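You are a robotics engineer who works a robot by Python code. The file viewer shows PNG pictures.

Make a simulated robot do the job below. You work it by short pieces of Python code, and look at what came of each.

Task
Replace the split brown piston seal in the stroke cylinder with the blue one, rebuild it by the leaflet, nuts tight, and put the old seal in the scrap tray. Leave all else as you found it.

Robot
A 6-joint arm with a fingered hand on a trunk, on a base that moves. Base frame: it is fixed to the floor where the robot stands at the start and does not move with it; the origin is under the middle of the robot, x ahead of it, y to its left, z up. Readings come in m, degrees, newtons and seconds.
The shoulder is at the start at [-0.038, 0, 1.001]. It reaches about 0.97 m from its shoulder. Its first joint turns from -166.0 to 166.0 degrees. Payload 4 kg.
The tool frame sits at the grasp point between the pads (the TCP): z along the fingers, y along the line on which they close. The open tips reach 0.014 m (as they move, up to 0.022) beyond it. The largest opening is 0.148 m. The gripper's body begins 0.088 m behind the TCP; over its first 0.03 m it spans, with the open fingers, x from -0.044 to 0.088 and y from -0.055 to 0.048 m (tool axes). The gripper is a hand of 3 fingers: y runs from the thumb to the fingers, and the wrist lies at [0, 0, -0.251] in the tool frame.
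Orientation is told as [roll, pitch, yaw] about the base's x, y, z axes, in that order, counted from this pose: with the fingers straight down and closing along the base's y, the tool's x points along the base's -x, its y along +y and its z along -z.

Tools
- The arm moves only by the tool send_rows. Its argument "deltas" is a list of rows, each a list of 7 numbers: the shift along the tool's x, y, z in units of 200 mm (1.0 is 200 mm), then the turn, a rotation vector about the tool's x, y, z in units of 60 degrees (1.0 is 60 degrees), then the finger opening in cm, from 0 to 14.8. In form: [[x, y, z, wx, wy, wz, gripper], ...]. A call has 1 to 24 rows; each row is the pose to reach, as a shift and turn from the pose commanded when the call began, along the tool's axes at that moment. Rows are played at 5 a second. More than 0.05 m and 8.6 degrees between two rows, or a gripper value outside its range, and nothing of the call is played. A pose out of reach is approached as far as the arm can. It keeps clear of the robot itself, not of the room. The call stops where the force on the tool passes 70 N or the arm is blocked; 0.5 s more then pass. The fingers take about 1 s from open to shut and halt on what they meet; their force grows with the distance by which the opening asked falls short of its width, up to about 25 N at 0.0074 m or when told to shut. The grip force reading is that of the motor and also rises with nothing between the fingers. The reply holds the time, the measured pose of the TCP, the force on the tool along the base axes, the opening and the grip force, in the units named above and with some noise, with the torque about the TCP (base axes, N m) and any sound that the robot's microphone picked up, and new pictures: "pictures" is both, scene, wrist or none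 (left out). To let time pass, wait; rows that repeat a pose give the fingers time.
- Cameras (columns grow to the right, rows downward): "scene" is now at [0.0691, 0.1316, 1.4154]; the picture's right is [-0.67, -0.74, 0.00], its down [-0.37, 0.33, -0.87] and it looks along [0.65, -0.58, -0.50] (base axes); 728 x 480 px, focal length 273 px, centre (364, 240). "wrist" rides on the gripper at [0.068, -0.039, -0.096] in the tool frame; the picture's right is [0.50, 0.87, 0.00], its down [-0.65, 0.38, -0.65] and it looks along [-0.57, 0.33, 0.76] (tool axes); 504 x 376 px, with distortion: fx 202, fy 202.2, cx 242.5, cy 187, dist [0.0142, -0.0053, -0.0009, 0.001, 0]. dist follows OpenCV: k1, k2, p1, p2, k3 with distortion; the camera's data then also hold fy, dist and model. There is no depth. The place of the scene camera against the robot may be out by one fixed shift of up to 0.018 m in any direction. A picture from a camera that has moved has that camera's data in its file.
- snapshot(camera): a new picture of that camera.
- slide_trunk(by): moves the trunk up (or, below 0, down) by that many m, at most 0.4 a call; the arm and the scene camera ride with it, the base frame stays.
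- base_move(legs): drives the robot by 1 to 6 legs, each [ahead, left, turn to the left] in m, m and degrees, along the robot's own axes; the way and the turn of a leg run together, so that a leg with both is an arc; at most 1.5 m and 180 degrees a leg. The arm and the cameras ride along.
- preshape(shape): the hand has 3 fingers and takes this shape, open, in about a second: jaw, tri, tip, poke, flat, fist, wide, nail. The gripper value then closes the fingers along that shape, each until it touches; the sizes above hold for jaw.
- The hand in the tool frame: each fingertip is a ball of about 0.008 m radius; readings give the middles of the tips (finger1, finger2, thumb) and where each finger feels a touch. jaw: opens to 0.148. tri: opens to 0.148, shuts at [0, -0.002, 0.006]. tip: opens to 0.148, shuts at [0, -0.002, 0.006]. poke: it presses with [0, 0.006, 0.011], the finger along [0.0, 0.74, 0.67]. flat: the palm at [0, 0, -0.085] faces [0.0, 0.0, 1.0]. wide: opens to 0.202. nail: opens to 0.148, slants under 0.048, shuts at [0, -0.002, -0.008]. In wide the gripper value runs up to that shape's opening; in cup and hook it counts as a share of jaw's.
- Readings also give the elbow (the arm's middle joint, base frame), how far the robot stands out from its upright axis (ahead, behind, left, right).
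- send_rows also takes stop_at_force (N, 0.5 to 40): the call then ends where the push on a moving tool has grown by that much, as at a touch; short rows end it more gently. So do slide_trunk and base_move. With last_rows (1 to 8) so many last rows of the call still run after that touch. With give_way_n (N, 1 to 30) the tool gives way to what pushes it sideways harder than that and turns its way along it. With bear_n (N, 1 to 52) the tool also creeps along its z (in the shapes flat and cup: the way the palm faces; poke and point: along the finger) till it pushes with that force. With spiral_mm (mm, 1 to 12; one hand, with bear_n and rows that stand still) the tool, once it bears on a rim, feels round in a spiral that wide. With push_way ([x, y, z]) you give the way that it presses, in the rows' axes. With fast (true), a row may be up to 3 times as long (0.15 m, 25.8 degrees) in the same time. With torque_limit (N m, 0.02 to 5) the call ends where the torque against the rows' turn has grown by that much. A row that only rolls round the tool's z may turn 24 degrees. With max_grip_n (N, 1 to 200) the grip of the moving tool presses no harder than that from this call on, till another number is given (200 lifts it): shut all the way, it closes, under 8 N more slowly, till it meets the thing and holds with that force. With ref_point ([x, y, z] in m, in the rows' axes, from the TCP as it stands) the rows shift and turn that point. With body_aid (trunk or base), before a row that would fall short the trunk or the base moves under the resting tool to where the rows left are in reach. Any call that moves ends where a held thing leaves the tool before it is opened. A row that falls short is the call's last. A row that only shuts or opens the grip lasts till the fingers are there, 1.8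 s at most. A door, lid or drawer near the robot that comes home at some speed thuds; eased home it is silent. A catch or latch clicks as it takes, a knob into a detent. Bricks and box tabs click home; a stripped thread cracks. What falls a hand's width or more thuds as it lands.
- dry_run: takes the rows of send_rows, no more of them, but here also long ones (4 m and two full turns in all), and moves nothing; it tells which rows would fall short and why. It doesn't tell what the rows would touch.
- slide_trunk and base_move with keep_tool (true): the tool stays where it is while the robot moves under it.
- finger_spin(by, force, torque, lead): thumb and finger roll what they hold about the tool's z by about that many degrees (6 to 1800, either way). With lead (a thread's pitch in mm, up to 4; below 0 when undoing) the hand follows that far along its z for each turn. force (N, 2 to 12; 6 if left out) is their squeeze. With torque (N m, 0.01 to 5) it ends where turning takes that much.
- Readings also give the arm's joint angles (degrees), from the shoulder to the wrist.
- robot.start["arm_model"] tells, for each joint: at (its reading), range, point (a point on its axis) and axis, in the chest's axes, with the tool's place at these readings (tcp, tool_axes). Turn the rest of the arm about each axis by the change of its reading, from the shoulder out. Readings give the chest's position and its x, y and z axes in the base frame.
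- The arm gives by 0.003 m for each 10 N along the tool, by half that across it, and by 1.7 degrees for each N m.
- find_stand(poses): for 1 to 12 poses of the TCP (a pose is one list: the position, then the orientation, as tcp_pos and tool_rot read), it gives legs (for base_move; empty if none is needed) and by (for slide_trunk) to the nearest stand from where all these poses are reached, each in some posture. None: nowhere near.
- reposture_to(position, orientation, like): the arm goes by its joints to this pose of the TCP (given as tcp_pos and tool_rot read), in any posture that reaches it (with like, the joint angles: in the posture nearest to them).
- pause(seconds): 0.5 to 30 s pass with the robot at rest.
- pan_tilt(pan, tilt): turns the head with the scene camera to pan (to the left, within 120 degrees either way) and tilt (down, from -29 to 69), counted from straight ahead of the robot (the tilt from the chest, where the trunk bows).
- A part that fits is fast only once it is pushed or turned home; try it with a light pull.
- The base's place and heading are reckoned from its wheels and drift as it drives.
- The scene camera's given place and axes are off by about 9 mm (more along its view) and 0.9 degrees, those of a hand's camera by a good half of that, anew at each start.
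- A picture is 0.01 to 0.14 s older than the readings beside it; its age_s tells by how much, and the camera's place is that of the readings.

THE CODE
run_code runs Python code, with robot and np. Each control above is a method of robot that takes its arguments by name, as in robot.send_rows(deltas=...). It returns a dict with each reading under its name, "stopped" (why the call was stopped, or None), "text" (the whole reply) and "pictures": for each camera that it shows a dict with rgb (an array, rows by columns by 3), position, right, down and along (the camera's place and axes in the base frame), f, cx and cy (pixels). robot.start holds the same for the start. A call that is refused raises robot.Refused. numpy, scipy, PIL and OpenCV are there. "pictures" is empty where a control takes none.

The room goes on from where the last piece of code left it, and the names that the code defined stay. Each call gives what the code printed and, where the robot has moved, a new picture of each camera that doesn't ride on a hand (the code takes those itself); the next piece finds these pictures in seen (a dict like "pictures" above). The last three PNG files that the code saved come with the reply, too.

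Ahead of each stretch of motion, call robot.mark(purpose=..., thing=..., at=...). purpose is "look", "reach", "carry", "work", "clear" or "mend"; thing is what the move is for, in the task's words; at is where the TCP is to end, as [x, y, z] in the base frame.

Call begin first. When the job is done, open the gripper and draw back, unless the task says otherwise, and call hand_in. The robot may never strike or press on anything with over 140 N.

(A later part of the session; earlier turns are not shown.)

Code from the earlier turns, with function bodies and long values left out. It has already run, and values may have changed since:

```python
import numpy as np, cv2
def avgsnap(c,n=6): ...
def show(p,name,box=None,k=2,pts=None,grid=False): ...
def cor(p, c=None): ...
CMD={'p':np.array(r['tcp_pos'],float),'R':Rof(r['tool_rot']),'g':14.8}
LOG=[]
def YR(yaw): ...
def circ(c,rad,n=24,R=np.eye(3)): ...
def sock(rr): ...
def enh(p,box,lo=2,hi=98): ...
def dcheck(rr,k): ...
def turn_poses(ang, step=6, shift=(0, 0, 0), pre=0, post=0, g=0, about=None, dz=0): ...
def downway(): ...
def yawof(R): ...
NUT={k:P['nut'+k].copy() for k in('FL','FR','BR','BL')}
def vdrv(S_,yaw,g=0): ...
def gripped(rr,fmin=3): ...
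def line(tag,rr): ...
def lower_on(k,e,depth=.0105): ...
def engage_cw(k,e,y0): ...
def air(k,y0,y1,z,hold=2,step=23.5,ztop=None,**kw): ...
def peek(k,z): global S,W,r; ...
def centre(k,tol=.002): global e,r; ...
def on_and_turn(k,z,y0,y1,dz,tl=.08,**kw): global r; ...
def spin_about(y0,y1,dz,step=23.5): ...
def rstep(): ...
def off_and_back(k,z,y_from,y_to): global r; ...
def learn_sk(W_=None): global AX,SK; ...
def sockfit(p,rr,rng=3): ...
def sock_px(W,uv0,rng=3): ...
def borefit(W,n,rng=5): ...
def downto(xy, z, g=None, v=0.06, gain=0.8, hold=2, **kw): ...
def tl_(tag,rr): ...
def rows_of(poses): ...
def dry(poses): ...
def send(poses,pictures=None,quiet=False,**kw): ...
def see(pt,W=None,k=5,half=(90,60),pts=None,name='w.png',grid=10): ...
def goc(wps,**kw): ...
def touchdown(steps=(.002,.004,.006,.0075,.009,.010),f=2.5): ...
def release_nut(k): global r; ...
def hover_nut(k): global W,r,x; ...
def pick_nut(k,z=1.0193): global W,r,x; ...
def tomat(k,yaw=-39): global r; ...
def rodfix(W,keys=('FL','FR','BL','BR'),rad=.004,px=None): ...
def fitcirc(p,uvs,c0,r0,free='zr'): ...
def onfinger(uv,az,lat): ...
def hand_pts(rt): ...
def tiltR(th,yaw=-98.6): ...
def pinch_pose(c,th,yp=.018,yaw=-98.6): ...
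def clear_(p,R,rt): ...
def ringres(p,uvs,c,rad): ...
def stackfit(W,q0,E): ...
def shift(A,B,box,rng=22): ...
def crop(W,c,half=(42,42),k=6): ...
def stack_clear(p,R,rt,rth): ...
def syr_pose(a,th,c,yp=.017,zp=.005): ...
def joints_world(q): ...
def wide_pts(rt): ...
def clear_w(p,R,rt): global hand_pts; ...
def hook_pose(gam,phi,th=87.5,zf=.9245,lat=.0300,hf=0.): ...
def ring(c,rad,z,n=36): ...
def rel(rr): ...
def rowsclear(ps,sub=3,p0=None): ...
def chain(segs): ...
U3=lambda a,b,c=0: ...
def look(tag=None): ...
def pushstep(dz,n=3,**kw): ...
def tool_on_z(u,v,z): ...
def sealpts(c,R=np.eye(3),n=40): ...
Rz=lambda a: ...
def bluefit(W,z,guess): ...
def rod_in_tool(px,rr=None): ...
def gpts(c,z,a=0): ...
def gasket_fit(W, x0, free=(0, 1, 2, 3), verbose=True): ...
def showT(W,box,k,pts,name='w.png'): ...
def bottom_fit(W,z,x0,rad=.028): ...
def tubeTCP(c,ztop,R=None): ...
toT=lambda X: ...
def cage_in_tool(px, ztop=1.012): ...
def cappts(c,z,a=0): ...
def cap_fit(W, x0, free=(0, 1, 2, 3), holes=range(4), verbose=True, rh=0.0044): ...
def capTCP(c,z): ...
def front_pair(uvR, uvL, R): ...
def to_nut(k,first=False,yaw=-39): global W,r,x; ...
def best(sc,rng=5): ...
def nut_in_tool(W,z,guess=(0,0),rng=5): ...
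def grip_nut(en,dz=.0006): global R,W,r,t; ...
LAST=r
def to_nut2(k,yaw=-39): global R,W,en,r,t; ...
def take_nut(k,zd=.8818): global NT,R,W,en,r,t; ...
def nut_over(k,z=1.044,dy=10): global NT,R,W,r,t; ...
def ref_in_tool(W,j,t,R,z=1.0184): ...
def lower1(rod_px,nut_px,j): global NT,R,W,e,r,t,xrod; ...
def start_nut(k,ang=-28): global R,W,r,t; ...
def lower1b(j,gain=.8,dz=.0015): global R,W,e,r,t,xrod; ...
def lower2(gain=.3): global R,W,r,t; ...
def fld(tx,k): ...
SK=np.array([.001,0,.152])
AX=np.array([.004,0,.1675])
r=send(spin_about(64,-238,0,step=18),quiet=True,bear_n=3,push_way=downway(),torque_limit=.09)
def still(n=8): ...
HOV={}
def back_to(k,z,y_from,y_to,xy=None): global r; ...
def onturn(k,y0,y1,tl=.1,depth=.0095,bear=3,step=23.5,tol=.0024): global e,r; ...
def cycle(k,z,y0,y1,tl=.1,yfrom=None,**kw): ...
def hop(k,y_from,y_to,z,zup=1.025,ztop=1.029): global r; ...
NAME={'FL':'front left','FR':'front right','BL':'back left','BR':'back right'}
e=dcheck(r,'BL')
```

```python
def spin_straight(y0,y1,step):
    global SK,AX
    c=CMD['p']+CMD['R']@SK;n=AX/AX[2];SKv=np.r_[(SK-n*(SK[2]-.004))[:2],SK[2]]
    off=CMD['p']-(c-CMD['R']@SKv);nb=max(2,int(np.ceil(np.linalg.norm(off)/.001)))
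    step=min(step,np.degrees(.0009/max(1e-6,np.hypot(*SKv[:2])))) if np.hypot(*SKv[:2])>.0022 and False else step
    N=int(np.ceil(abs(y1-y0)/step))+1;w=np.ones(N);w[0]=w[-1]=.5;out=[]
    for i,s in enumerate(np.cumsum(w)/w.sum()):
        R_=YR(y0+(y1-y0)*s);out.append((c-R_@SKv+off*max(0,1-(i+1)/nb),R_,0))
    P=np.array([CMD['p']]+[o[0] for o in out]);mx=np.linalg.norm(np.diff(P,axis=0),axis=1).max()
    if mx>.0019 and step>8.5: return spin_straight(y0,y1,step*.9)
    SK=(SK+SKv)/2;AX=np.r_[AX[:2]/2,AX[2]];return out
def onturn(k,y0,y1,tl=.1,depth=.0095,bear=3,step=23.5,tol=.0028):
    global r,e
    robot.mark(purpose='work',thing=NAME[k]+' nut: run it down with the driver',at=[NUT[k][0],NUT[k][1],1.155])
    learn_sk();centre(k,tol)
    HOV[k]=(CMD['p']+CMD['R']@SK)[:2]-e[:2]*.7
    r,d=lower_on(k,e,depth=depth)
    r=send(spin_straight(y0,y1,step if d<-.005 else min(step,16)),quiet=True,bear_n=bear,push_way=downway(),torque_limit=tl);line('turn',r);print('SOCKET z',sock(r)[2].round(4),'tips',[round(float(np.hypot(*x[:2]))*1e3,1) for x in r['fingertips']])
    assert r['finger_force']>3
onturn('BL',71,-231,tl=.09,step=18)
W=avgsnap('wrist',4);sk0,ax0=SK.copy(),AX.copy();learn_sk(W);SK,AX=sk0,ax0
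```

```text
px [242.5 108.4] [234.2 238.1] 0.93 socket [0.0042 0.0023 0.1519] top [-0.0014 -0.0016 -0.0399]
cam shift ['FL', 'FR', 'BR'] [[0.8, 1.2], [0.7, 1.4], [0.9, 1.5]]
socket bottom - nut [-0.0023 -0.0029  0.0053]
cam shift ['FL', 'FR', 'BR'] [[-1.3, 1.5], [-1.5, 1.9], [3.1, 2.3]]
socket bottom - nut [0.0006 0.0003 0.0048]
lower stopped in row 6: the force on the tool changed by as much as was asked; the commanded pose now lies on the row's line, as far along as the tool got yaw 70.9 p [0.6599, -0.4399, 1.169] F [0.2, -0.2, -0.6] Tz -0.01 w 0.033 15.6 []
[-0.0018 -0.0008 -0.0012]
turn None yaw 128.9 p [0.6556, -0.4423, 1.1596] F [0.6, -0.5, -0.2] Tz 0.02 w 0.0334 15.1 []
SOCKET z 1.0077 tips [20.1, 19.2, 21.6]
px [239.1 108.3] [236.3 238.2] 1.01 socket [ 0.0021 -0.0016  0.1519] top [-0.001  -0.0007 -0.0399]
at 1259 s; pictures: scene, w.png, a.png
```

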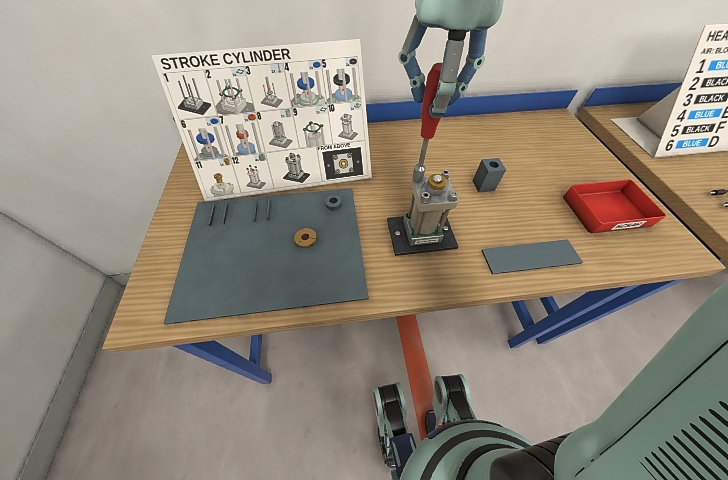

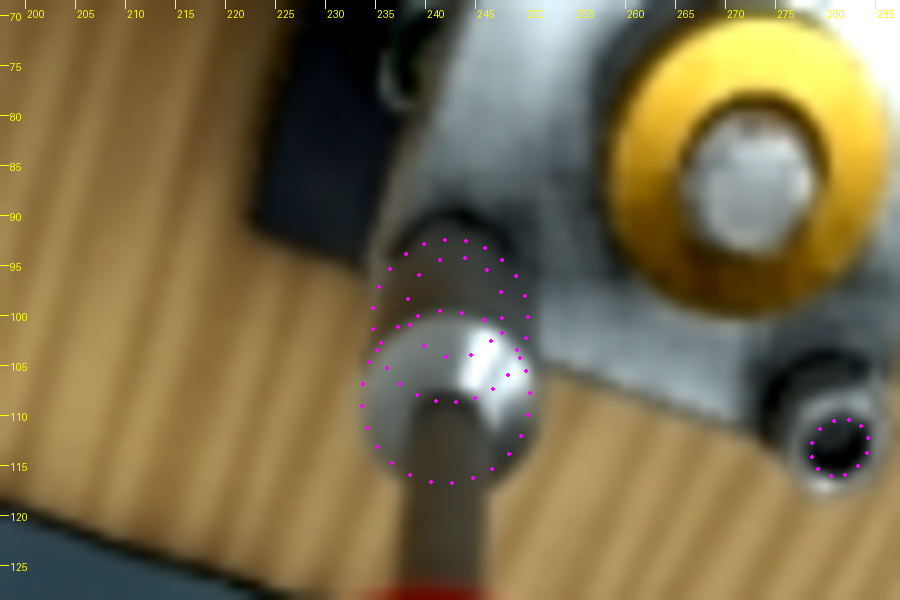

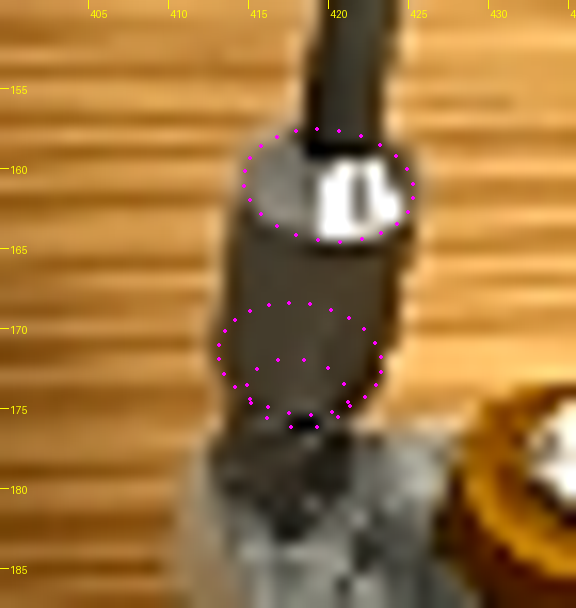

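```python
def onturn(k,y0,y1,tl=.1,depth=.0095,bear=3,step=23.5,tol=.0028):
    global r,e,SK
    robot.mark(purpose='work',thing=NAME[k]+' nut: run it down with the driver',at=[NUT[k][0],NUT[k][1],1.155])
    learn_sk();centre(k,tol)
    HOV[k]=(CMD['p']+CMD['R']@SK)[:2]-e[:2]*.7
    r,d=lower_on(k,e,depth=depth)
    ps=spin_straight(y0,y1,step) if d<-.005 else spin_about(y0,y1,0,step=min(rstep(),step,16))
    r=send(ps,quiet=True,bear_n=bear,push_way=downway(),torque_limit=tl);line('turn',r);print('SOCKET z',sock(r)[2].round(4),'tips',[round(float(np.hypot(*x[:2]))*1e3,1) for x in r['fingertips']])
    assert r['finger_force']>3
SK=np.array([.0015,-.0005,.1519])
for z_ in (1.0173,1.0163):
    cycle('BL',z_,71,-231,tl=.09);assert not r['stopped']
```

```text
back None yaw 71.2 p [0.6557, -0.4401, 1.1746] F [0.2, -1.0, -0.8] Tz -0.01 w 0.0323 15.5 []
px [240.8 109.4] [236.  237.5] 1.0 socket [0.002  0.001  0.1519] top [-0.0005 -0.0011 -0.0399]
cam shift ['FL', 'FR', 'BR'] [[-0.5, 0.8], [-0.8, 0.8], [3.7, 0.9]]
socket bottom - nut [-0.0019  0.0002  0.0054]
lower stopped in row 5: the force on the tool changed by as much as was asked; the commanded pose now lies on the row's line, as far along as the tool got yaw 71.2 p [0.6583, -0.4409, 1.1685] F [0.2, 0.4, 0.2] Tz 0.0 w 0.0323 14.8 []
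[-0.0015  0.0004 -0.0007]
turn None yaw 128.9 p [0.6547, -0.4403, 1.1598] F [0.4, -0.7, -0.8] Tz -0.02 w 0.0331 14.9 []
SOCKET z 1.0079 tips [20.1, 19.8, 21.8]
back None yaw 71.1 p [0.6572, -0.4421, 1.1724] F [-0.2, -0.6, -1.4] Tz 0.03 w 0.0324 15.3 []
px [241.2 110. ] [234.4 236.8] 0.93 socket [0.0016 0.0019 0.1519] top [-0.0004 -0.002  -0.0399]
cam shift ['FL', 'FR', 'BR'] [[-0.1, 0.1], [-0.4, 0.3], [4.3, 0.3]]
socket bottom - nut [-0.0009 -0.0007  0.0042]
lower stopped in row 5: the force on the tool changed by as much as was asked; the commanded pose now lies on the row's line, as far along as the tool got yaw 70.9 p [0.6574, -0.4401, 1.1687] F [0.4, 0.1, 0.6] Tz 0.0 w 0.0329 14.7 []
[-0.0025  0.0005  0.0005]
turn None yaw 128.9 p [0.6565, -0.4395, 1.1615] F [0.1, -0.6, 0.7] Tz 0.02 w 0.033 14.9 []
SOCKET z 1.0096 tips [19.9, 19.8, 21.7]
at 1279 s; pictures: scene, w.png, a.png
```

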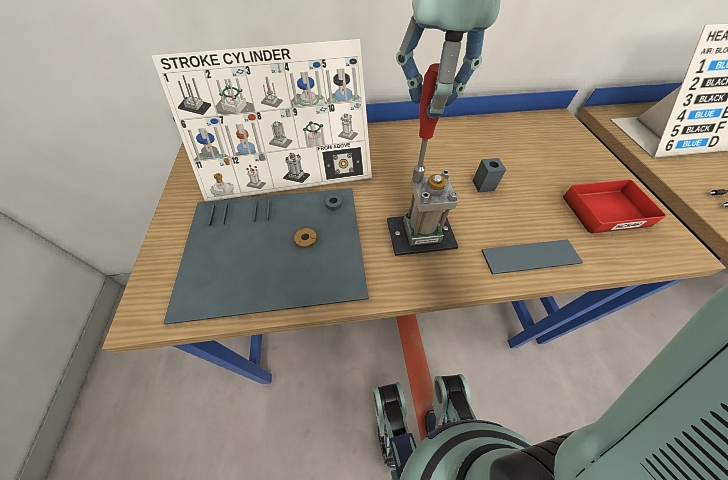

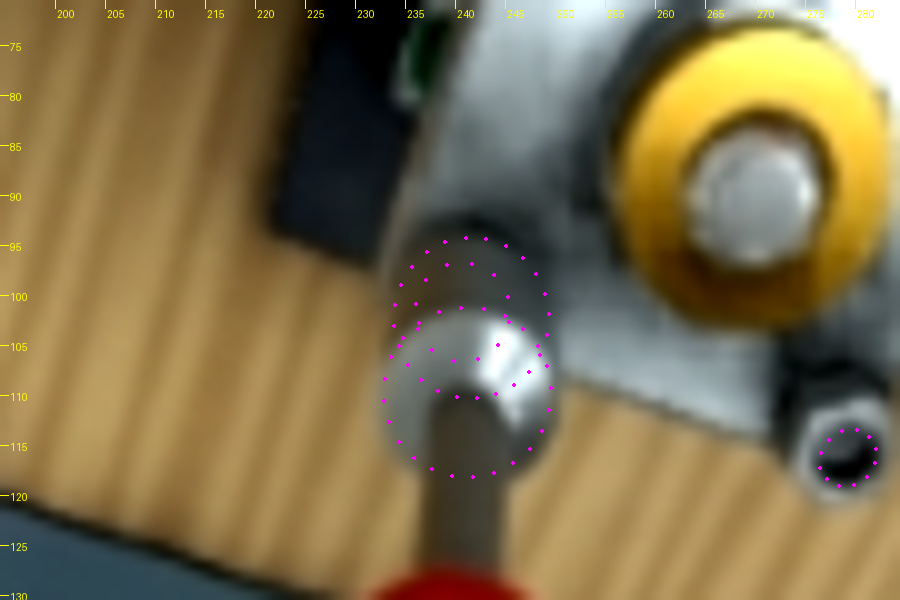

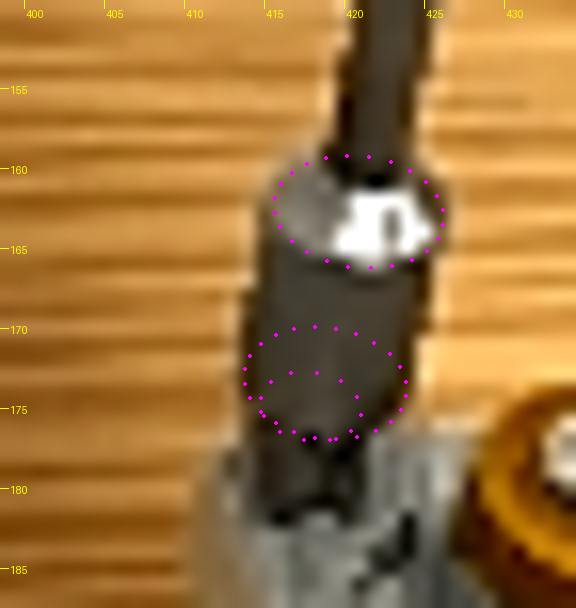

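```python
S=avgsnap('scene',16);W=avgsnap('wrist',8)
bx=(405,150,465,210);show(cor(enh(S,bx)),'a.png',bx,14,grid=5,pts=circ(np.r_[NUT['BL'][:2],1.0005],.0075,16))
bx=(180,60,310,150);show(enh(W,bx),'w.png',bx,7,grid=10)
print(LAST['text'])
for i in range(len(LOG)-9,len(LOG)): print(LOG[i].split('\n')[0][:60],fld(LOG[i],'tcp_pos'),fld(LOG[i],'wrist_force'),[l for l in LOG[i].split('\n') if 'push' in l or 'bear' in l or 'went' in l or 'sound' in l])
```

```text
time_s: 1279.3
tcp_pos: [0.6565, -0.4395, 1.1615]
tool_rot: [-0.1, 0.0, 128.9]
wrist_force: [0.1, -0.6, 0.7]
wrist_torque: [0.01, 0.0, 0.02]
width: 0.033
finger_force: 14.9
shape: tip
fingertips: [[0.0176, 0.0093, 0.004], [-0.0168, 0.0104, 0.0041], [0.0005, -0.0217, 0.0049]]
touch: [[0.0122, 0.0076, 0.0045], [-0.0134, 0.007, 0.0032], [0.0012, -0.0168, 0.0049]]
joint angles: [-6.8, 2.1, 0.0, 73.9, -1.3, 92.6, 139.2]
elbow: [0.3113, -0.4289, 1.3555]
joints allow a turn about the tool's z of: [30.0, -310.0]
trunk travel left (down, up): [-0.15, 0.167]
robot x, y, heading: [0.2246, -0.4209, -8.2]
stands out: [0.534, 0.316, 0.344, 0.26]
chest position: [0.1598, -0.4113, 1.0073]
chest axes: [[0.9702, -0.1423, -0.196], [0.1451, 0.9894, 0.0], [0.194, -0.0285, 0.9806]]
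head pan, tilt: [-8.1, 55.0]
time_s: 1253.3 [0.6589, -0.4388, 1.175] [0.6, -0.5, -1.9] []
time_s: 1255.0 [0.6599, -0.4399, 1.169] [0.2, -0.2, -0.6] []
time_s: 1259.5 [0.6556, -0.4423, 1.1596] [0.6, -0.5, -0.2] []
time_s: 1263.6 [0.6557, -0.4401, 1.1746] [0.2, -1.0, -0.8] []
time_s: 1265.2 [0.6583, -0.4409, 1.1685] [0.2, 0.4, 0.2] []
time_s: 1269.5 [0.6547, -0.4403, 1.1598] [0.4, -0.7, -0.8] []
time_s: 1273.4 [0.6572, -0.4421, 1.1724] [-0.2, -0.6, -1.4] []
time_s: 1274.9 [0.6574, -0.4401, 1.1687] [0.4, 0.1, 0.6] []
time_s: 1279.3 [0.6565, -0.4395, 1.1615] [0.1, -0.6, 0.7] []
at 1279 s; pictures: a.png, w.png
```

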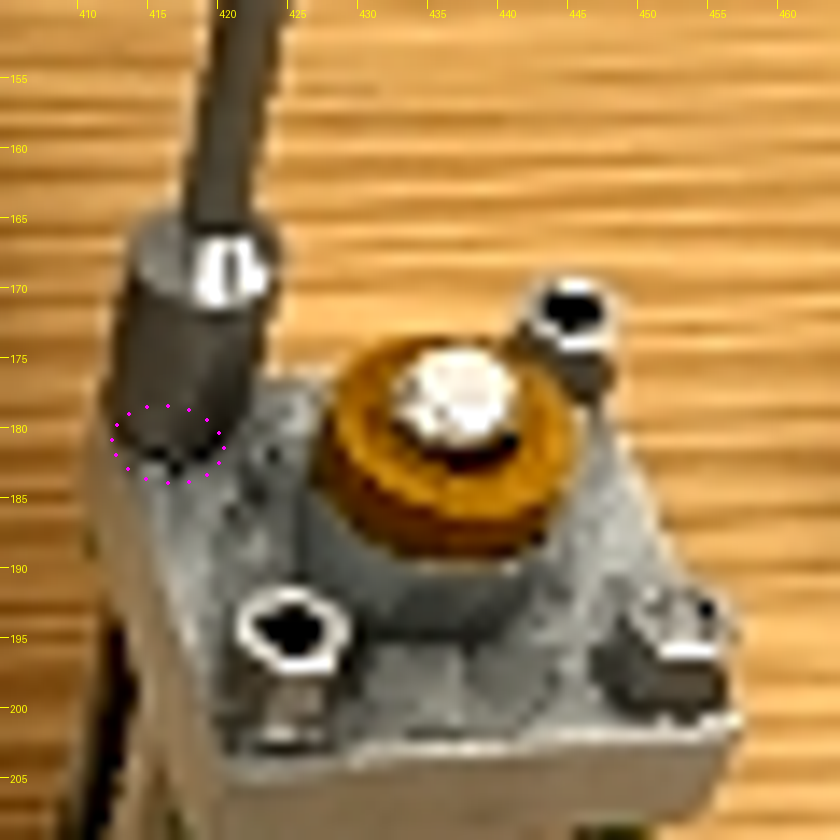

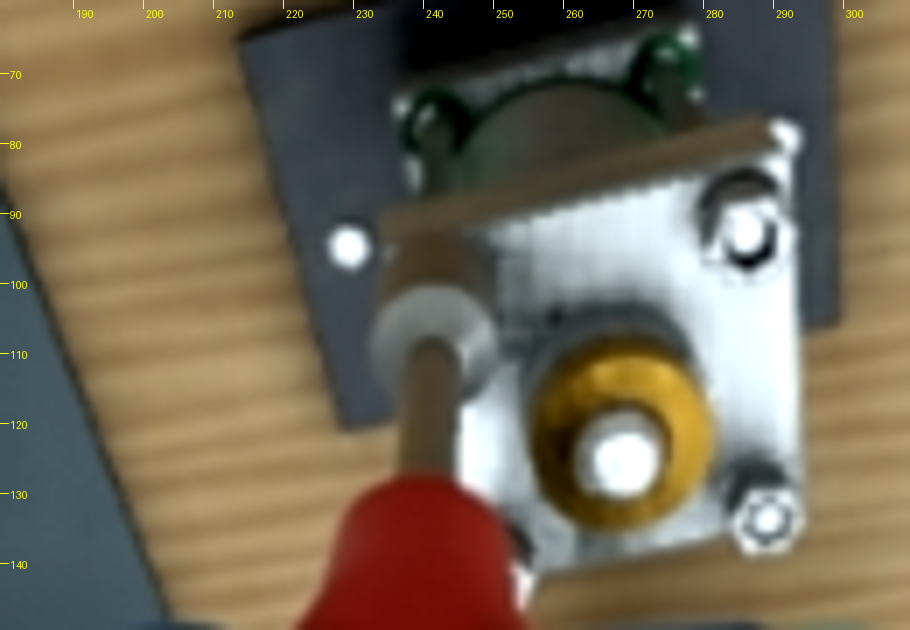

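```python
robot.mark(purpose='look',thing='back left nut: feel its height',at=[NUT['BL'][0],NUT['BL'][1],1.157])
r=send([(CMD['p'],CMD['R'],0)]*6,quiet=True,bear_n=5,push_way=downway());line('seat',r);print(r['text'])
```

```text
seat None yaw 129.2 p [0.6554, -0.44, 1.157] F [0.1, -0.2, 5.0] Tz 0.05 w 0.0329 14.5 []
time_s: 1280.6
tcp_pos: [0.6554, -0.44, 1.157]
tool_rot: [-0.2, 0.1, 129.2]
wrist_force: [0.1, -0.2, 5.0]
mean force: [0.33, -0.36, 2.44]
wrist_torque: [-0.03, -0.03, 0.05]
width: 0.0329
finger_force: 14.5
shape: tip
fingertips: [[0.0176, 0.0093, 0.004], [-0.0168, 0.0104, 0.0041], [0.0005, -0.0217, 0.0049]]
touch: [[0.0117, 0.0074, 0.0042], [-0.0129, 0.0072, 0.004], [0.0015, -0.0156, 0.0039]]
joint angles: [-6.7, 2.0, 0.0, 74.6, -1.3, 91.9, 139.0]
elbow: [0.3113, -0.4289, 1.3555]
joints allow a turn about the tool's z of: [30.0, -310.0]
trunk travel left (down, up): [-0.15, 0.167]
robot x, y, heading: [0.2246, -0.4209, -8.2]
stands out: [0.534, 0.316, 0.344, 0.26]
chest position: [0.1596, -0.4113, 1.0073]
chest axes: [[0.9703, -0.1423, -0.1958], [0.1451, 0.9894, 0.0001], [0.1937, -0.0285, 0.9806]]
head pan, tilt: [-8.1, 55.0]
at 1281 s; pictures: scene
```

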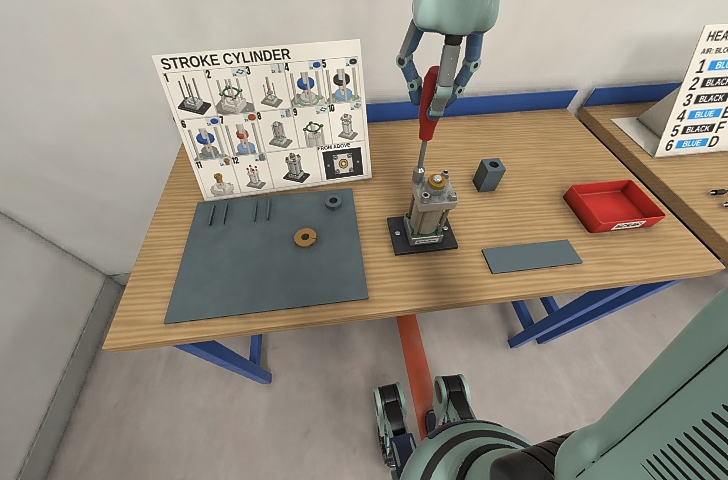

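```python
robot.mark(purpose='work',thing='back left nut: run it down with the driver',at=[NUT['BL'][0],NUT['BL'][1],1.156])
back_to('BL',1.019,-231,71,HOV['BL']);NUT['BL'][2]=1.017
learn_sk();e=dcheck(r,'BL')
S=avgsnap('scene',24);HS=[S]
bx=(405,160,440,192);show(cor(enh(S,bx)),'a.png',bx,24,grid=5,pts=sum([circ(np.r_[NUT['BL'][:2],z_],.0075,24) for z_ in(1.0005,1.006)],[]))
```

```text
back None yaw 71.2 p [0.6588, -0.4407, 1.1758] F [0.3, 0.5, -1.6] Tz 0.01 w 0.0328 15.4 []
px [241.  110.2] [234.5 236.8] 1.0 socket [0.0013 0.0018 0.1519] top [-0.0003 -0.002  -0.0399]
cam shift ['FL', 'FR', 'BR'] [[0.3, 1.0], [0.3, 0.8], [2.3, 5.0]]
socket bottom - nut [ 0.0004 -0.0001  0.0069]
at 1285 s; pictures: scene, w.png, a.png
```

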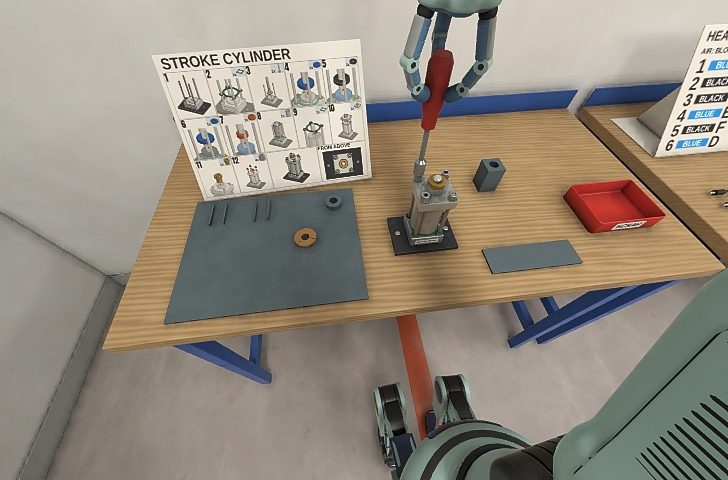

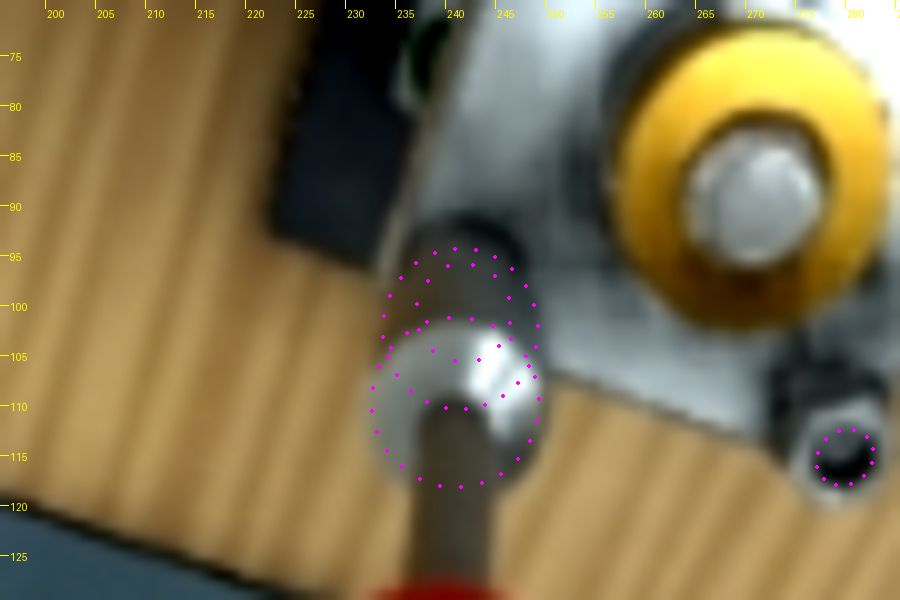

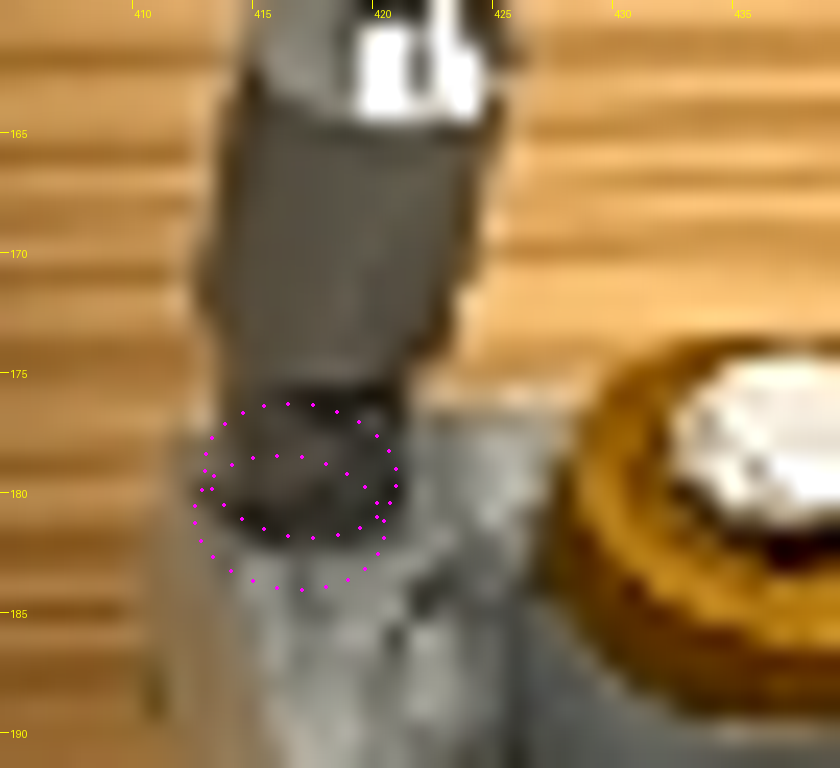

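```python
HOV['BL']=(CMD['p']+CMD['R']@SK)[:2]-e[:2]*.7
r,d=lower_on('BL',e,depth=.0105)
ps=spin_straight(71,-231,20) if d<-.005 else spin_about(71,-231,0,step=min(rstep(),15))
r=send(ps,quiet=True,bear_n=4.5,push_way=downway(),torque_limit=.09);line('turn',r);print('SOCKET z',sock(r)[2].round(4),'tips',[round(float(np.hypot(*x[:2]))*1e3,1) for x in r['fingertips']])
```

```text
lower None yaw 70.9 p [0.658, -0.4403, 1.1567] F [0.0, 0.4, 0.5] Tz 0.02 w 0.0331 15.4 []
[-0.0014  0.0016 -0.0122]
turn None yaw 129.1 p [0.6547, -0.4422, 1.1558] F [0.6, -0.3, 3.8] Tz 0.02 w 0.0331 15.2 []
SOCKET z 1.0039 tips [19.6, 19.8, 20.6]
at 1290 s; pictures: scene
```

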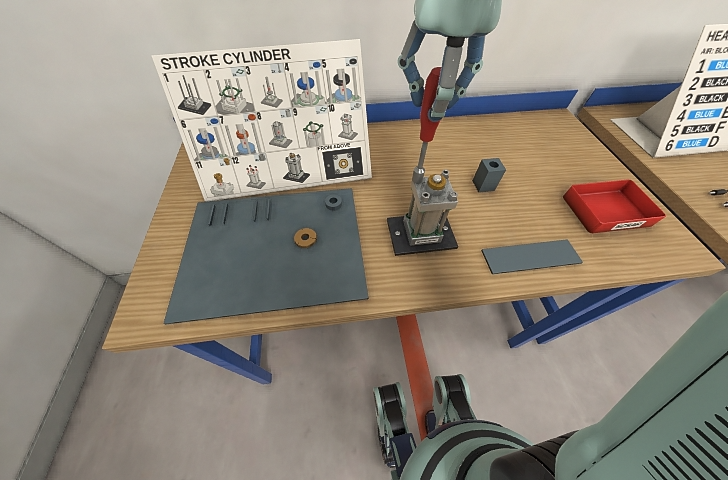

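```python
cycle('BL',1.0158,71,-231,tl=.08,bear=4,step=20,tol=.0022)
```

```text
back None yaw 71.1 p [0.6557, -0.4396, 1.1709] F [0.3, 0.1, -0.5] Tz -0.01 w 0.0319 15.0 []
px [239.9 109.2] [236.5 237.2] 1.02 socket [ 0.0015 -0.0002  0.1519] top [-0.0002 -0.001  -0.0399]
cam shift ['FL', 'FR', 'BR'] [[-0.1, 0.8], [-0.4, 1.0], [-0.1, 1.2]]
socket bottom - nut [-0.0011  0.0006  0.0032]
lower None yaw 71.1 p [0.6584, -0.4414, 1.1598] F [-0.2, -0.2, -2.4] Tz 0.02 w 0.0319 15.3 []
[ 0.     -0.0004 -0.0079]
turn None yaw 129.1 p [0.6569, -0.4425, 1.1551] F [-0.1, -0.2, 2.2] Tz 0.04 w 0.0323 14.8 []
SOCKET z 1.0032 tips [19.4, 19.5, 20.6]
at 1301 s; pictures: scene, w.png, a.png
```

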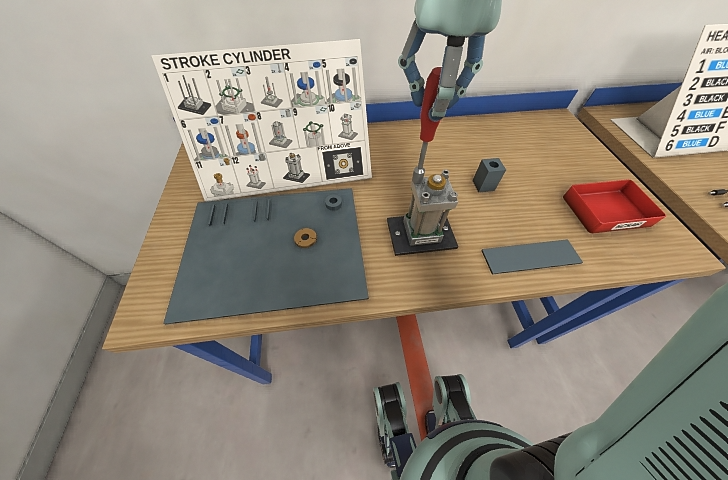

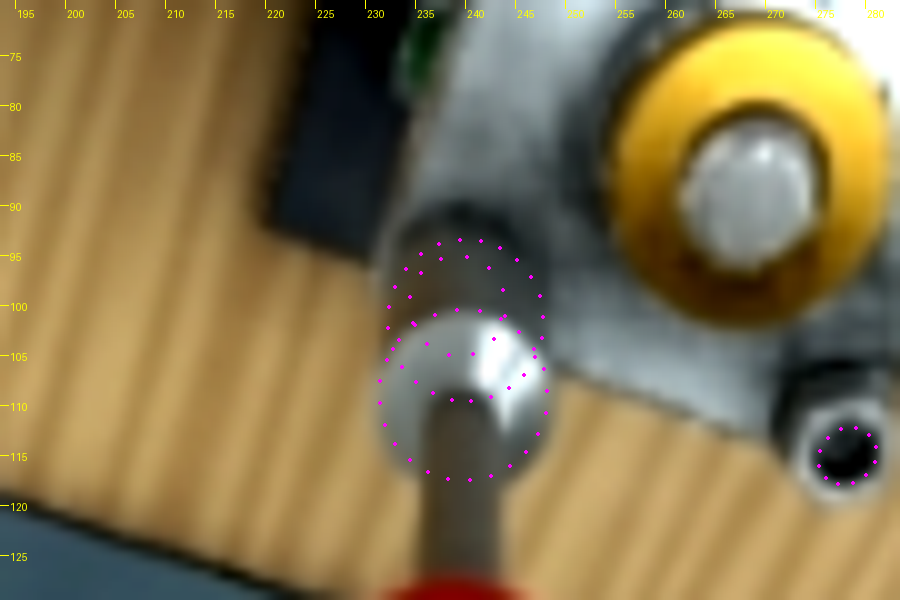

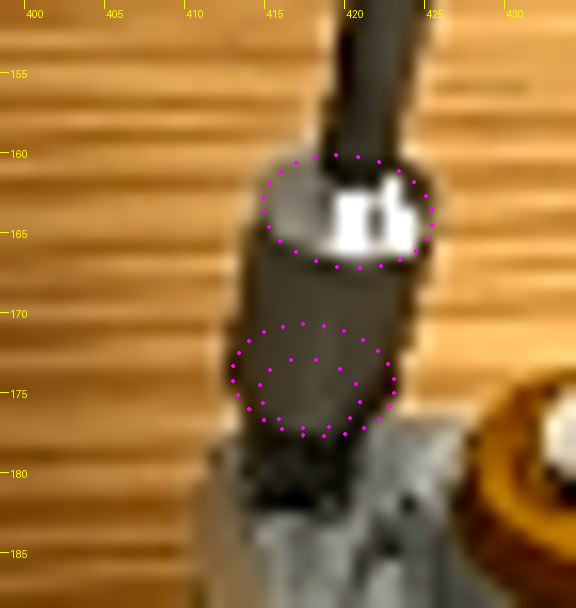

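```python
cycle('BL',1.0148,71,-231,tl=.07,bear=4,step=15,tol=.0022)
```

```text
back None yaw 71.1 p [0.6569, -0.4424, 1.1696] F [-0.1, -0.4, -2.3] Tz -0.02 w 0.0315 14.5 []
px [241.8 109.9] [234.6 236.8] 0.95 socket [0.002  0.0025 0.1519] top [-0.0003 -0.002  -0.0399]
cam shift ['FL', 'FR', 'BR'] [[0.7, 1.3], [0.8, 1.5], [0.8, 1.5]]
socket bottom - nut [-0.0031 -0.001   0.0029]
cam shift ['FL', 'FR', 'BR'] [[-0.0, 0.8], [-0.2, 0.8], [4.3, 0.8]]
socket bottom - nut [ 0.0005 -0.0004  0.0039]
lower stopped in row 6: the force on the tool changed by as much as was asked; the commanded pose now lies on the row's line, as far along as the tool got yaw 71.0 p [0.6601, -0.4407, 1.1654] F [-0.7, 0.4, 0.6] Tz 0.02 w 0.0328 15.0 []
[-0.0014  0.0004 -0.0013]
turn stopped in row 18: the torque grew by the amount asked; the commanded pose is now the measured one yaw -168.5 p [0.6537, -0.4383, 1.1607] F [-0.4, -0.6, 0.4] Tz -0.02 w 0.0322 14.5 []
SOCKET z 1.0088 tips [19.8, 19.5, 22.1]
at 1311 s; pictures: scene, w.png, a.png
```

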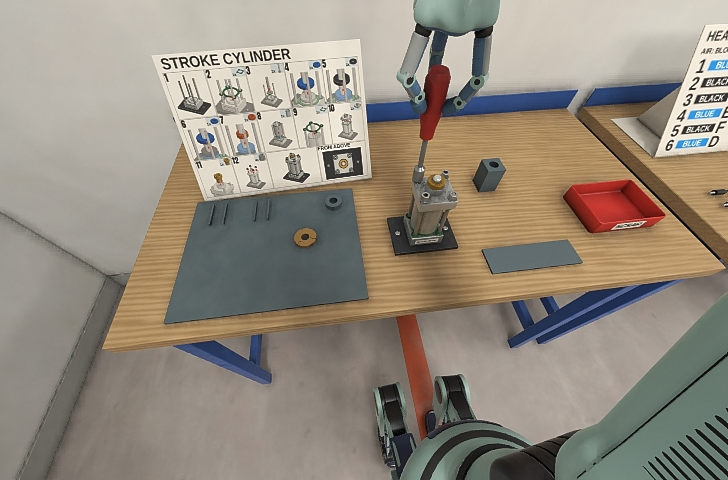

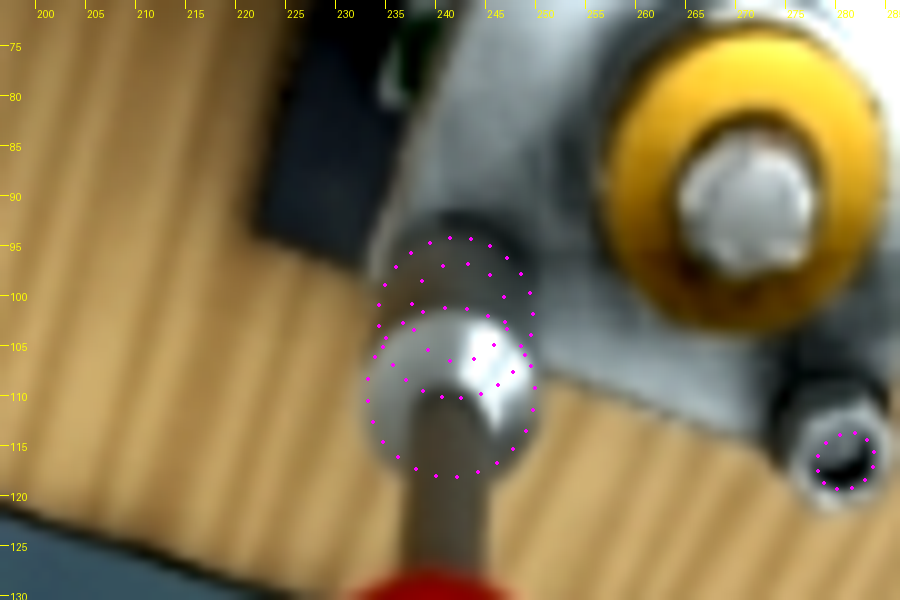

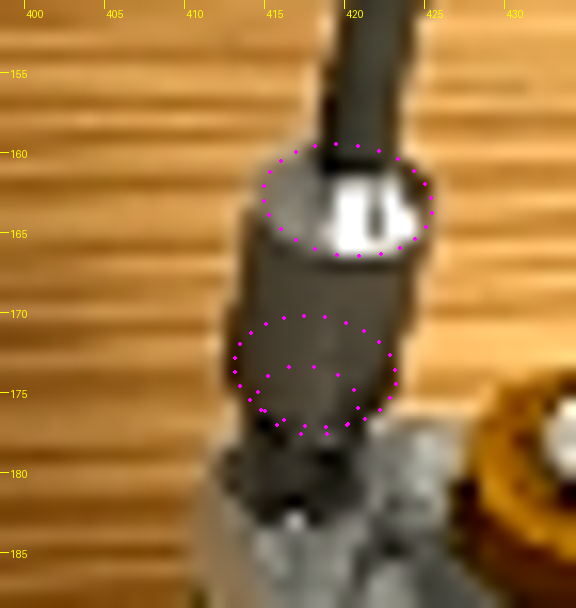

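```python
ps=[(CMD['p'],CMD['R'],0)]*5+turn_poses(-62,step=7)
r=send(ps,quiet=True,bear_n=5,push_way=downway(),torque_limit=.08);line('turn',r);print('SOCKET z',sock(r)[2].round(4),'tips',[round(float(np.hypot(*x[:2]))*1e3,1) for x in r['fingertips']])
```

```text
turn stopped in row 8: the torque grew by the amount asked; the commanded pose is now the measured one yaw 177.1 p [0.6543, -0.4394, 1.1579] F [0.6, -1.0, 0.5] Tz 0.06 w 0.0332 15.1 []
SOCKET z 1.0061 tips [19.8, 19.5, 22.4]
at 1314 s; pictures: scene
```

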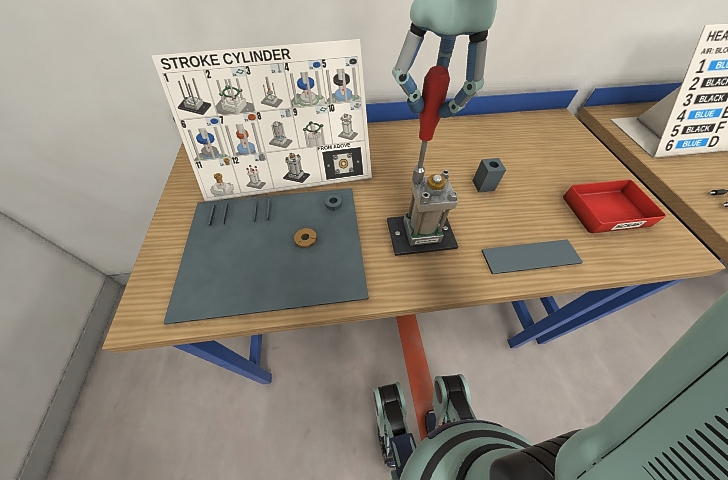

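```python
NUT['BL'][2]=1.0132
hop('FL',-182.9,71,1.0228,zup=1.025,ztop=1.029)
learn_sk();e=dcheck(r,'FL')
S=avgsnap('scene',24);bx=(405,160,465,210);show(cor(enh(S,bx)),'a.png',bx,16,grid=5,pts=sum([circ(NUT[j],.0039,12) for j in NUT if j!='FL'],[]))
W=avgsnap('wrist',10);bx=(160,40,300,140);show(enh(W,bx),'w.png',bx,7,grid=10)
```

```text
hop None yaw 70.5 p [0.6115, -0.4333, 1.1742] F [0.2, 0.5, -1.1] Tz -0.01 w 0.0331 15.4 []
px [240.8 108.7] [234.  237.5] 0.9 socket [0.0028 0.0007 0.1519] top [-0.001  -0.0019 -0.0399]
cam shift ['FR', 'BR', 'BL'] [[0.2, 1.5], [0.4, 1.6], [0.2, 1.3]]
socket bottom - nut [ 0.0045 -0.0009  0.004 ]
at 1317 s; pictures: scene, a.png, w.png
```

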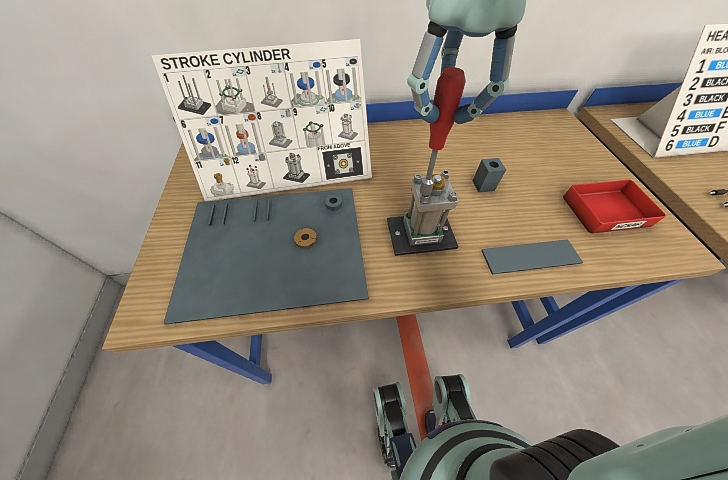

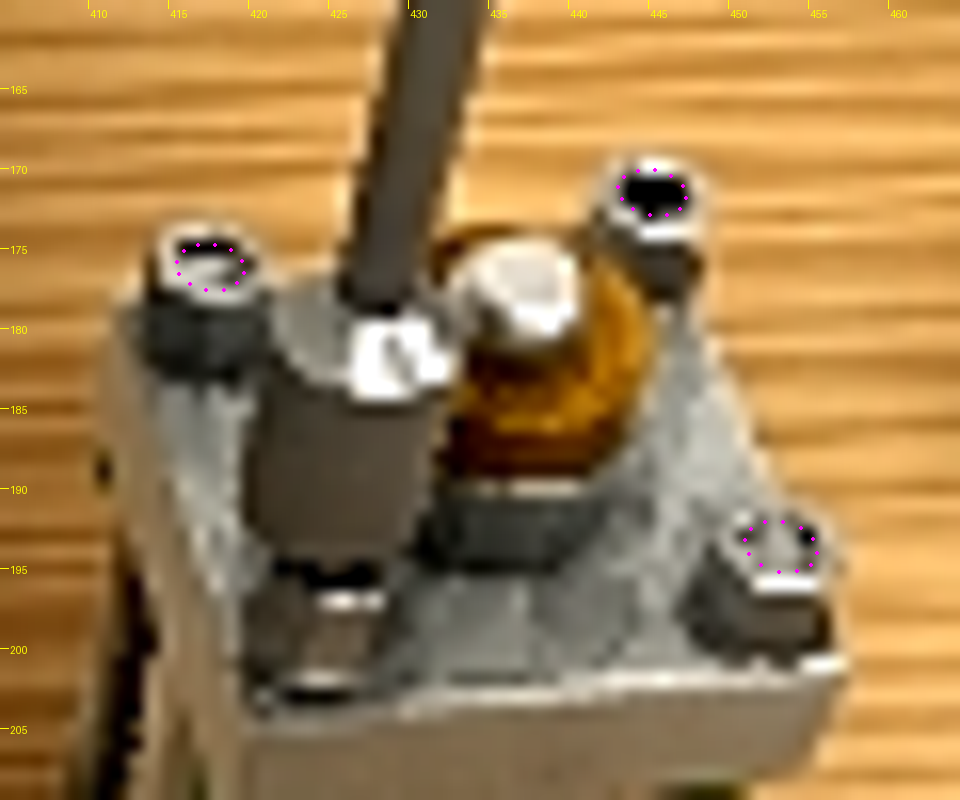

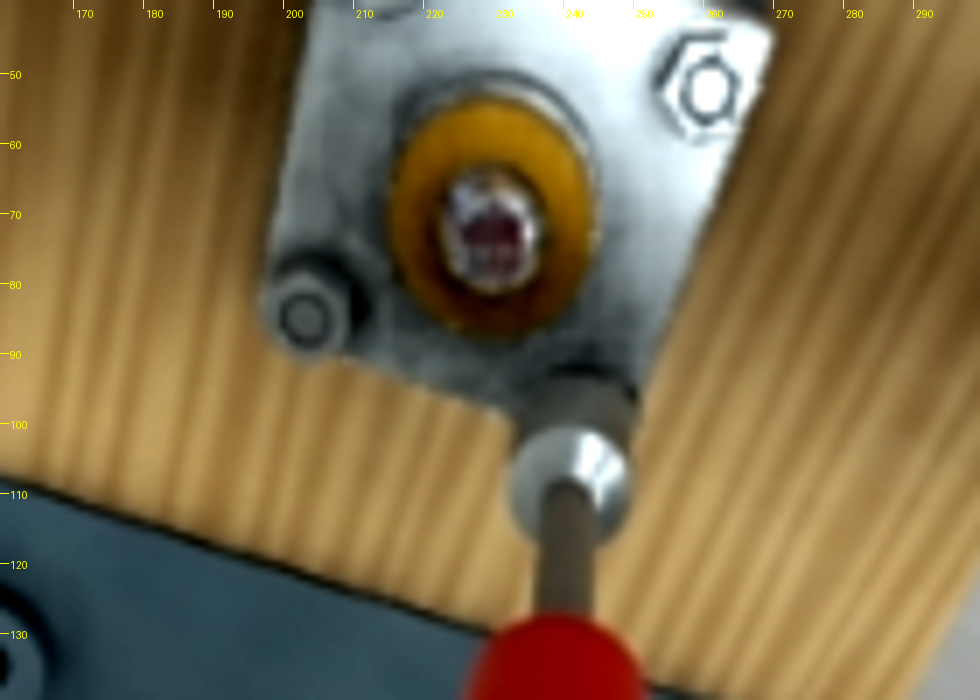

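```python
def onturn(k,y0,y1,tl=.1,depth=.0105,bear=4.5,step=23.5,tol=.002):
    global r,e,SK
    robot.mark(purpose='work',thing=NAME[k]+' nut: run it down with the driver',at=[NUT[k][0],NUT[k][1],1.155])
    learn_sk();centre(k,tol)
    HOV[k]=(CMD['p']+CMD['R']@SK)[:2]-e[:2]*.7
    r,d=lower_on(k,e,depth=depth);ya=y0
    if d>-.005:
        learn_sk();e=dcheck(r,k);sh=np.r_[-e[:2]*.6,0]
        r=send(turn_poses(-70,step=7,shift=sh),quiet=True,bear_n=5,push_way=downway(),torque_limit=tl);line('find',r);d=sock(r)[2]-NUT[k][2];print('depth',d);ya=y0-70
        if r['stopped']: return
    ps=spin_straight(ya,y1,step) if d<-.004 else spin_about(ya,y1,0,step=min(rstep(),step,14))
    r=send(ps,quiet=True,bear_n=bear,push_way=downway(),torque_limit=tl);line('turn',r);print('SOCKET z',sock(r)[2].round(4),'tips',[round(float(np.hypot(*x[:2]))*1e3,1) for x in r['fingertips']])
    assert r['finger_force']>3
onturn('FL',71,-231,tl=.09,step=20)
```

```text
px [240.8 108.5] [233.9 237.6] 0.9 socket [0.003  0.0005 0.1519] top [-0.001  -0.0019 -0.0399]
cam shift ['FR', 'BR', 'BL'] [[0.2, 1.5], [0.4, 1.6], [0.2, 1.3]]
socket bottom - nut [ 0.0045 -0.0009  0.004 ]
cam shift ['FR', 'BR', 'BL'] [[0.9, 0.4], [1.1, 0.4], [0.8, 0.6]]
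socket bottom - nut [-0.0004 -0.0007  0.0044]
lower stopped in row 5: the force on the tool changed by as much as was asked; the commanded pose now lies on the row's line, as far along as the tool got yaw 70.4 p [0.6071, -0.432, 1.169] F [0.1, 0.2, 0.2] Tz 0.0 w 0.033 15.2 []
[-0.001   0.0004 -0.0012]
px [241.  108.9] [233.5 237.3] 0.84 socket [0.0027 0.001  0.1519] top [-0.0009 -0.0023 -0.0399]
cam shift ['FR', 'BR', 'BL'] [[0.2, 0.7], [0.4, 0.7], [0.2, 0.6]]
socket bottom - nut [-0.0004  0.0004 -0.0012]
find None yaw 0.5 p [0.6076, -0.4348, 1.1704] F [1.3, -0.7, 3.2] Tz -0.01 w 0.0329 14.8 []
depth 0.0002475009184781385
turn None yaw 128.7 p [0.6045, -0.4318, 1.1653] F [-0.6, 1.2, -0.2] Tz -0.01 w 0.0329 14.8 []
SOCKET z 1.0134 tips [18.7, 19.1, 21.8]
at 1326 s; pictures: scene, w.png, a.png
```

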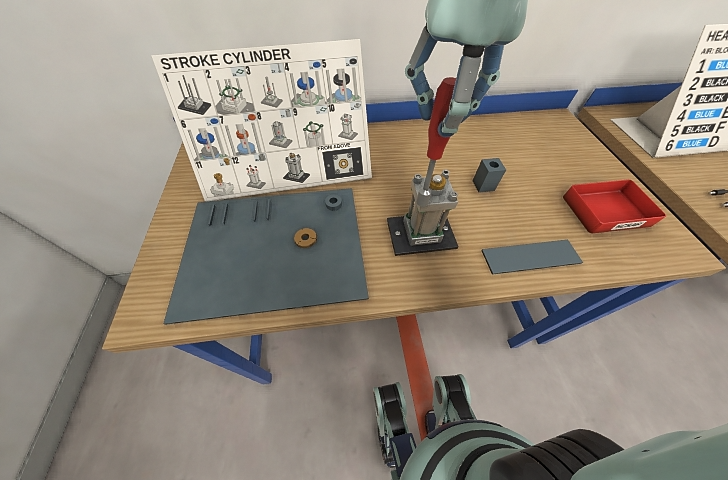

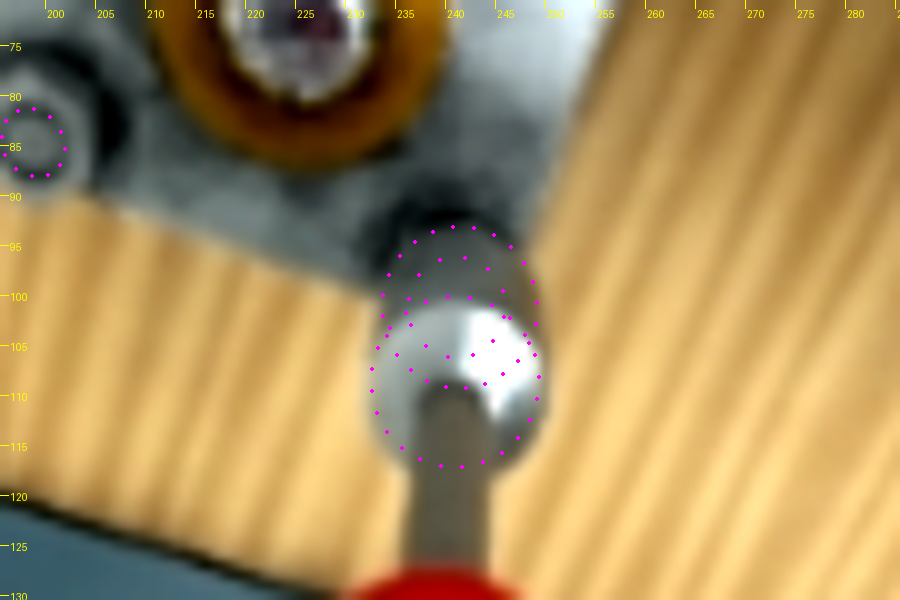

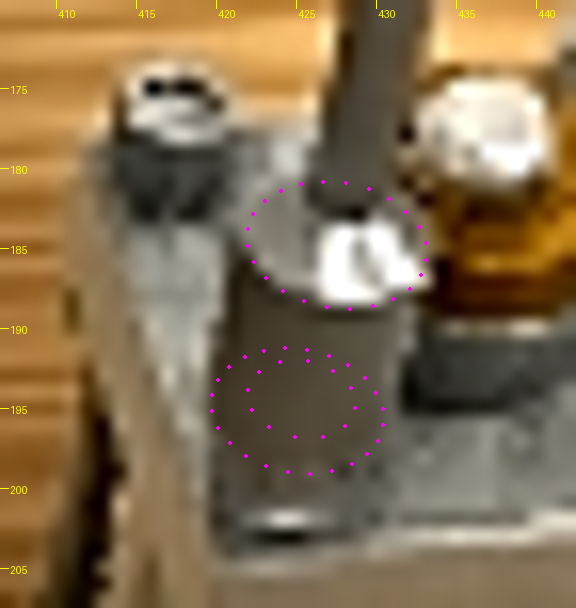

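```python
def cycle(k,z,y0,y1,tl=.1,yfrom=None,**kw):
    back_to(k,z,y1 if yfrom is None else yfrom,y0,HOV.get(k));NUT[k][2]=z;onturn(k,y0,y1,tl,**kw)
cycle('FL',1.0178,71,-233,tl=.09,yfrom=-231.3)
```

```text
back None yaw 70.6 p [0.6058, -0.4332, 1.1736] F [-1.1, -1.1, -1.2] Tz -0.01 w 0.0328 14.8 []
px [239.2 110.9] [234.5 236.8] 0.87 socket [-0.0007  0.0003  0.1519] top [-0.0003 -0.002  -0.0399]
cam shift ['FR', 'BR', 'BL'] [[1.3, 1.9], [1.7, 2.0], [1.3, 1.6]]
socket bottom - nut [0.0014 0.0032 0.004 ]
cam shift ['FR', 'BR', 'BL'] [[1.6, 2.2], [2.1, 2.4], [1.7, 1.8]]
socket bottom - nut [ 0.     -0.0007  0.005 ]
lower stopped in row 5: the force on the tool changed by as much as was asked; the commanded pose now lies on the row's line, as far along as the tool got yaw 70.9 p [0.6058, -0.4351, 1.1699] F [0.0, -0.5, 0.4] Tz 0.01 w 0.0331 15.1 []
[-0.0012  0.0011  0.0003]
px [239.6 110.1] [234.9 237.5] 0.82 socket [0.0005 0.0001 0.1518] top [-0.0007 -0.0016 -0.0399]
cam shift ['FR', 'BR', 'BL'] [[0.7, 1.1], [1.2, 1.4], [0.9, 0.9]]
socket bottom - nut [ 0.0003 -0.0005  0.0003]
find None yaw 0.7 p [0.605, -0.4362, 1.1683] F [0.2, -0.7, 3.0] Tz 0.0 w 0.0335 15.0 []
depth -0.0013411371216025536
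turn None yaw 126.6 p [0.6052, -0.4347, 1.1569] F [-0.9, -0.1, 2.3] Tz -0.03 w 0.0337 15.8 []
SOCKET z 1.0051 tips [17.6, 19.6, 21.8]
at 1339 s; pictures: scene, w.png, a.png
```

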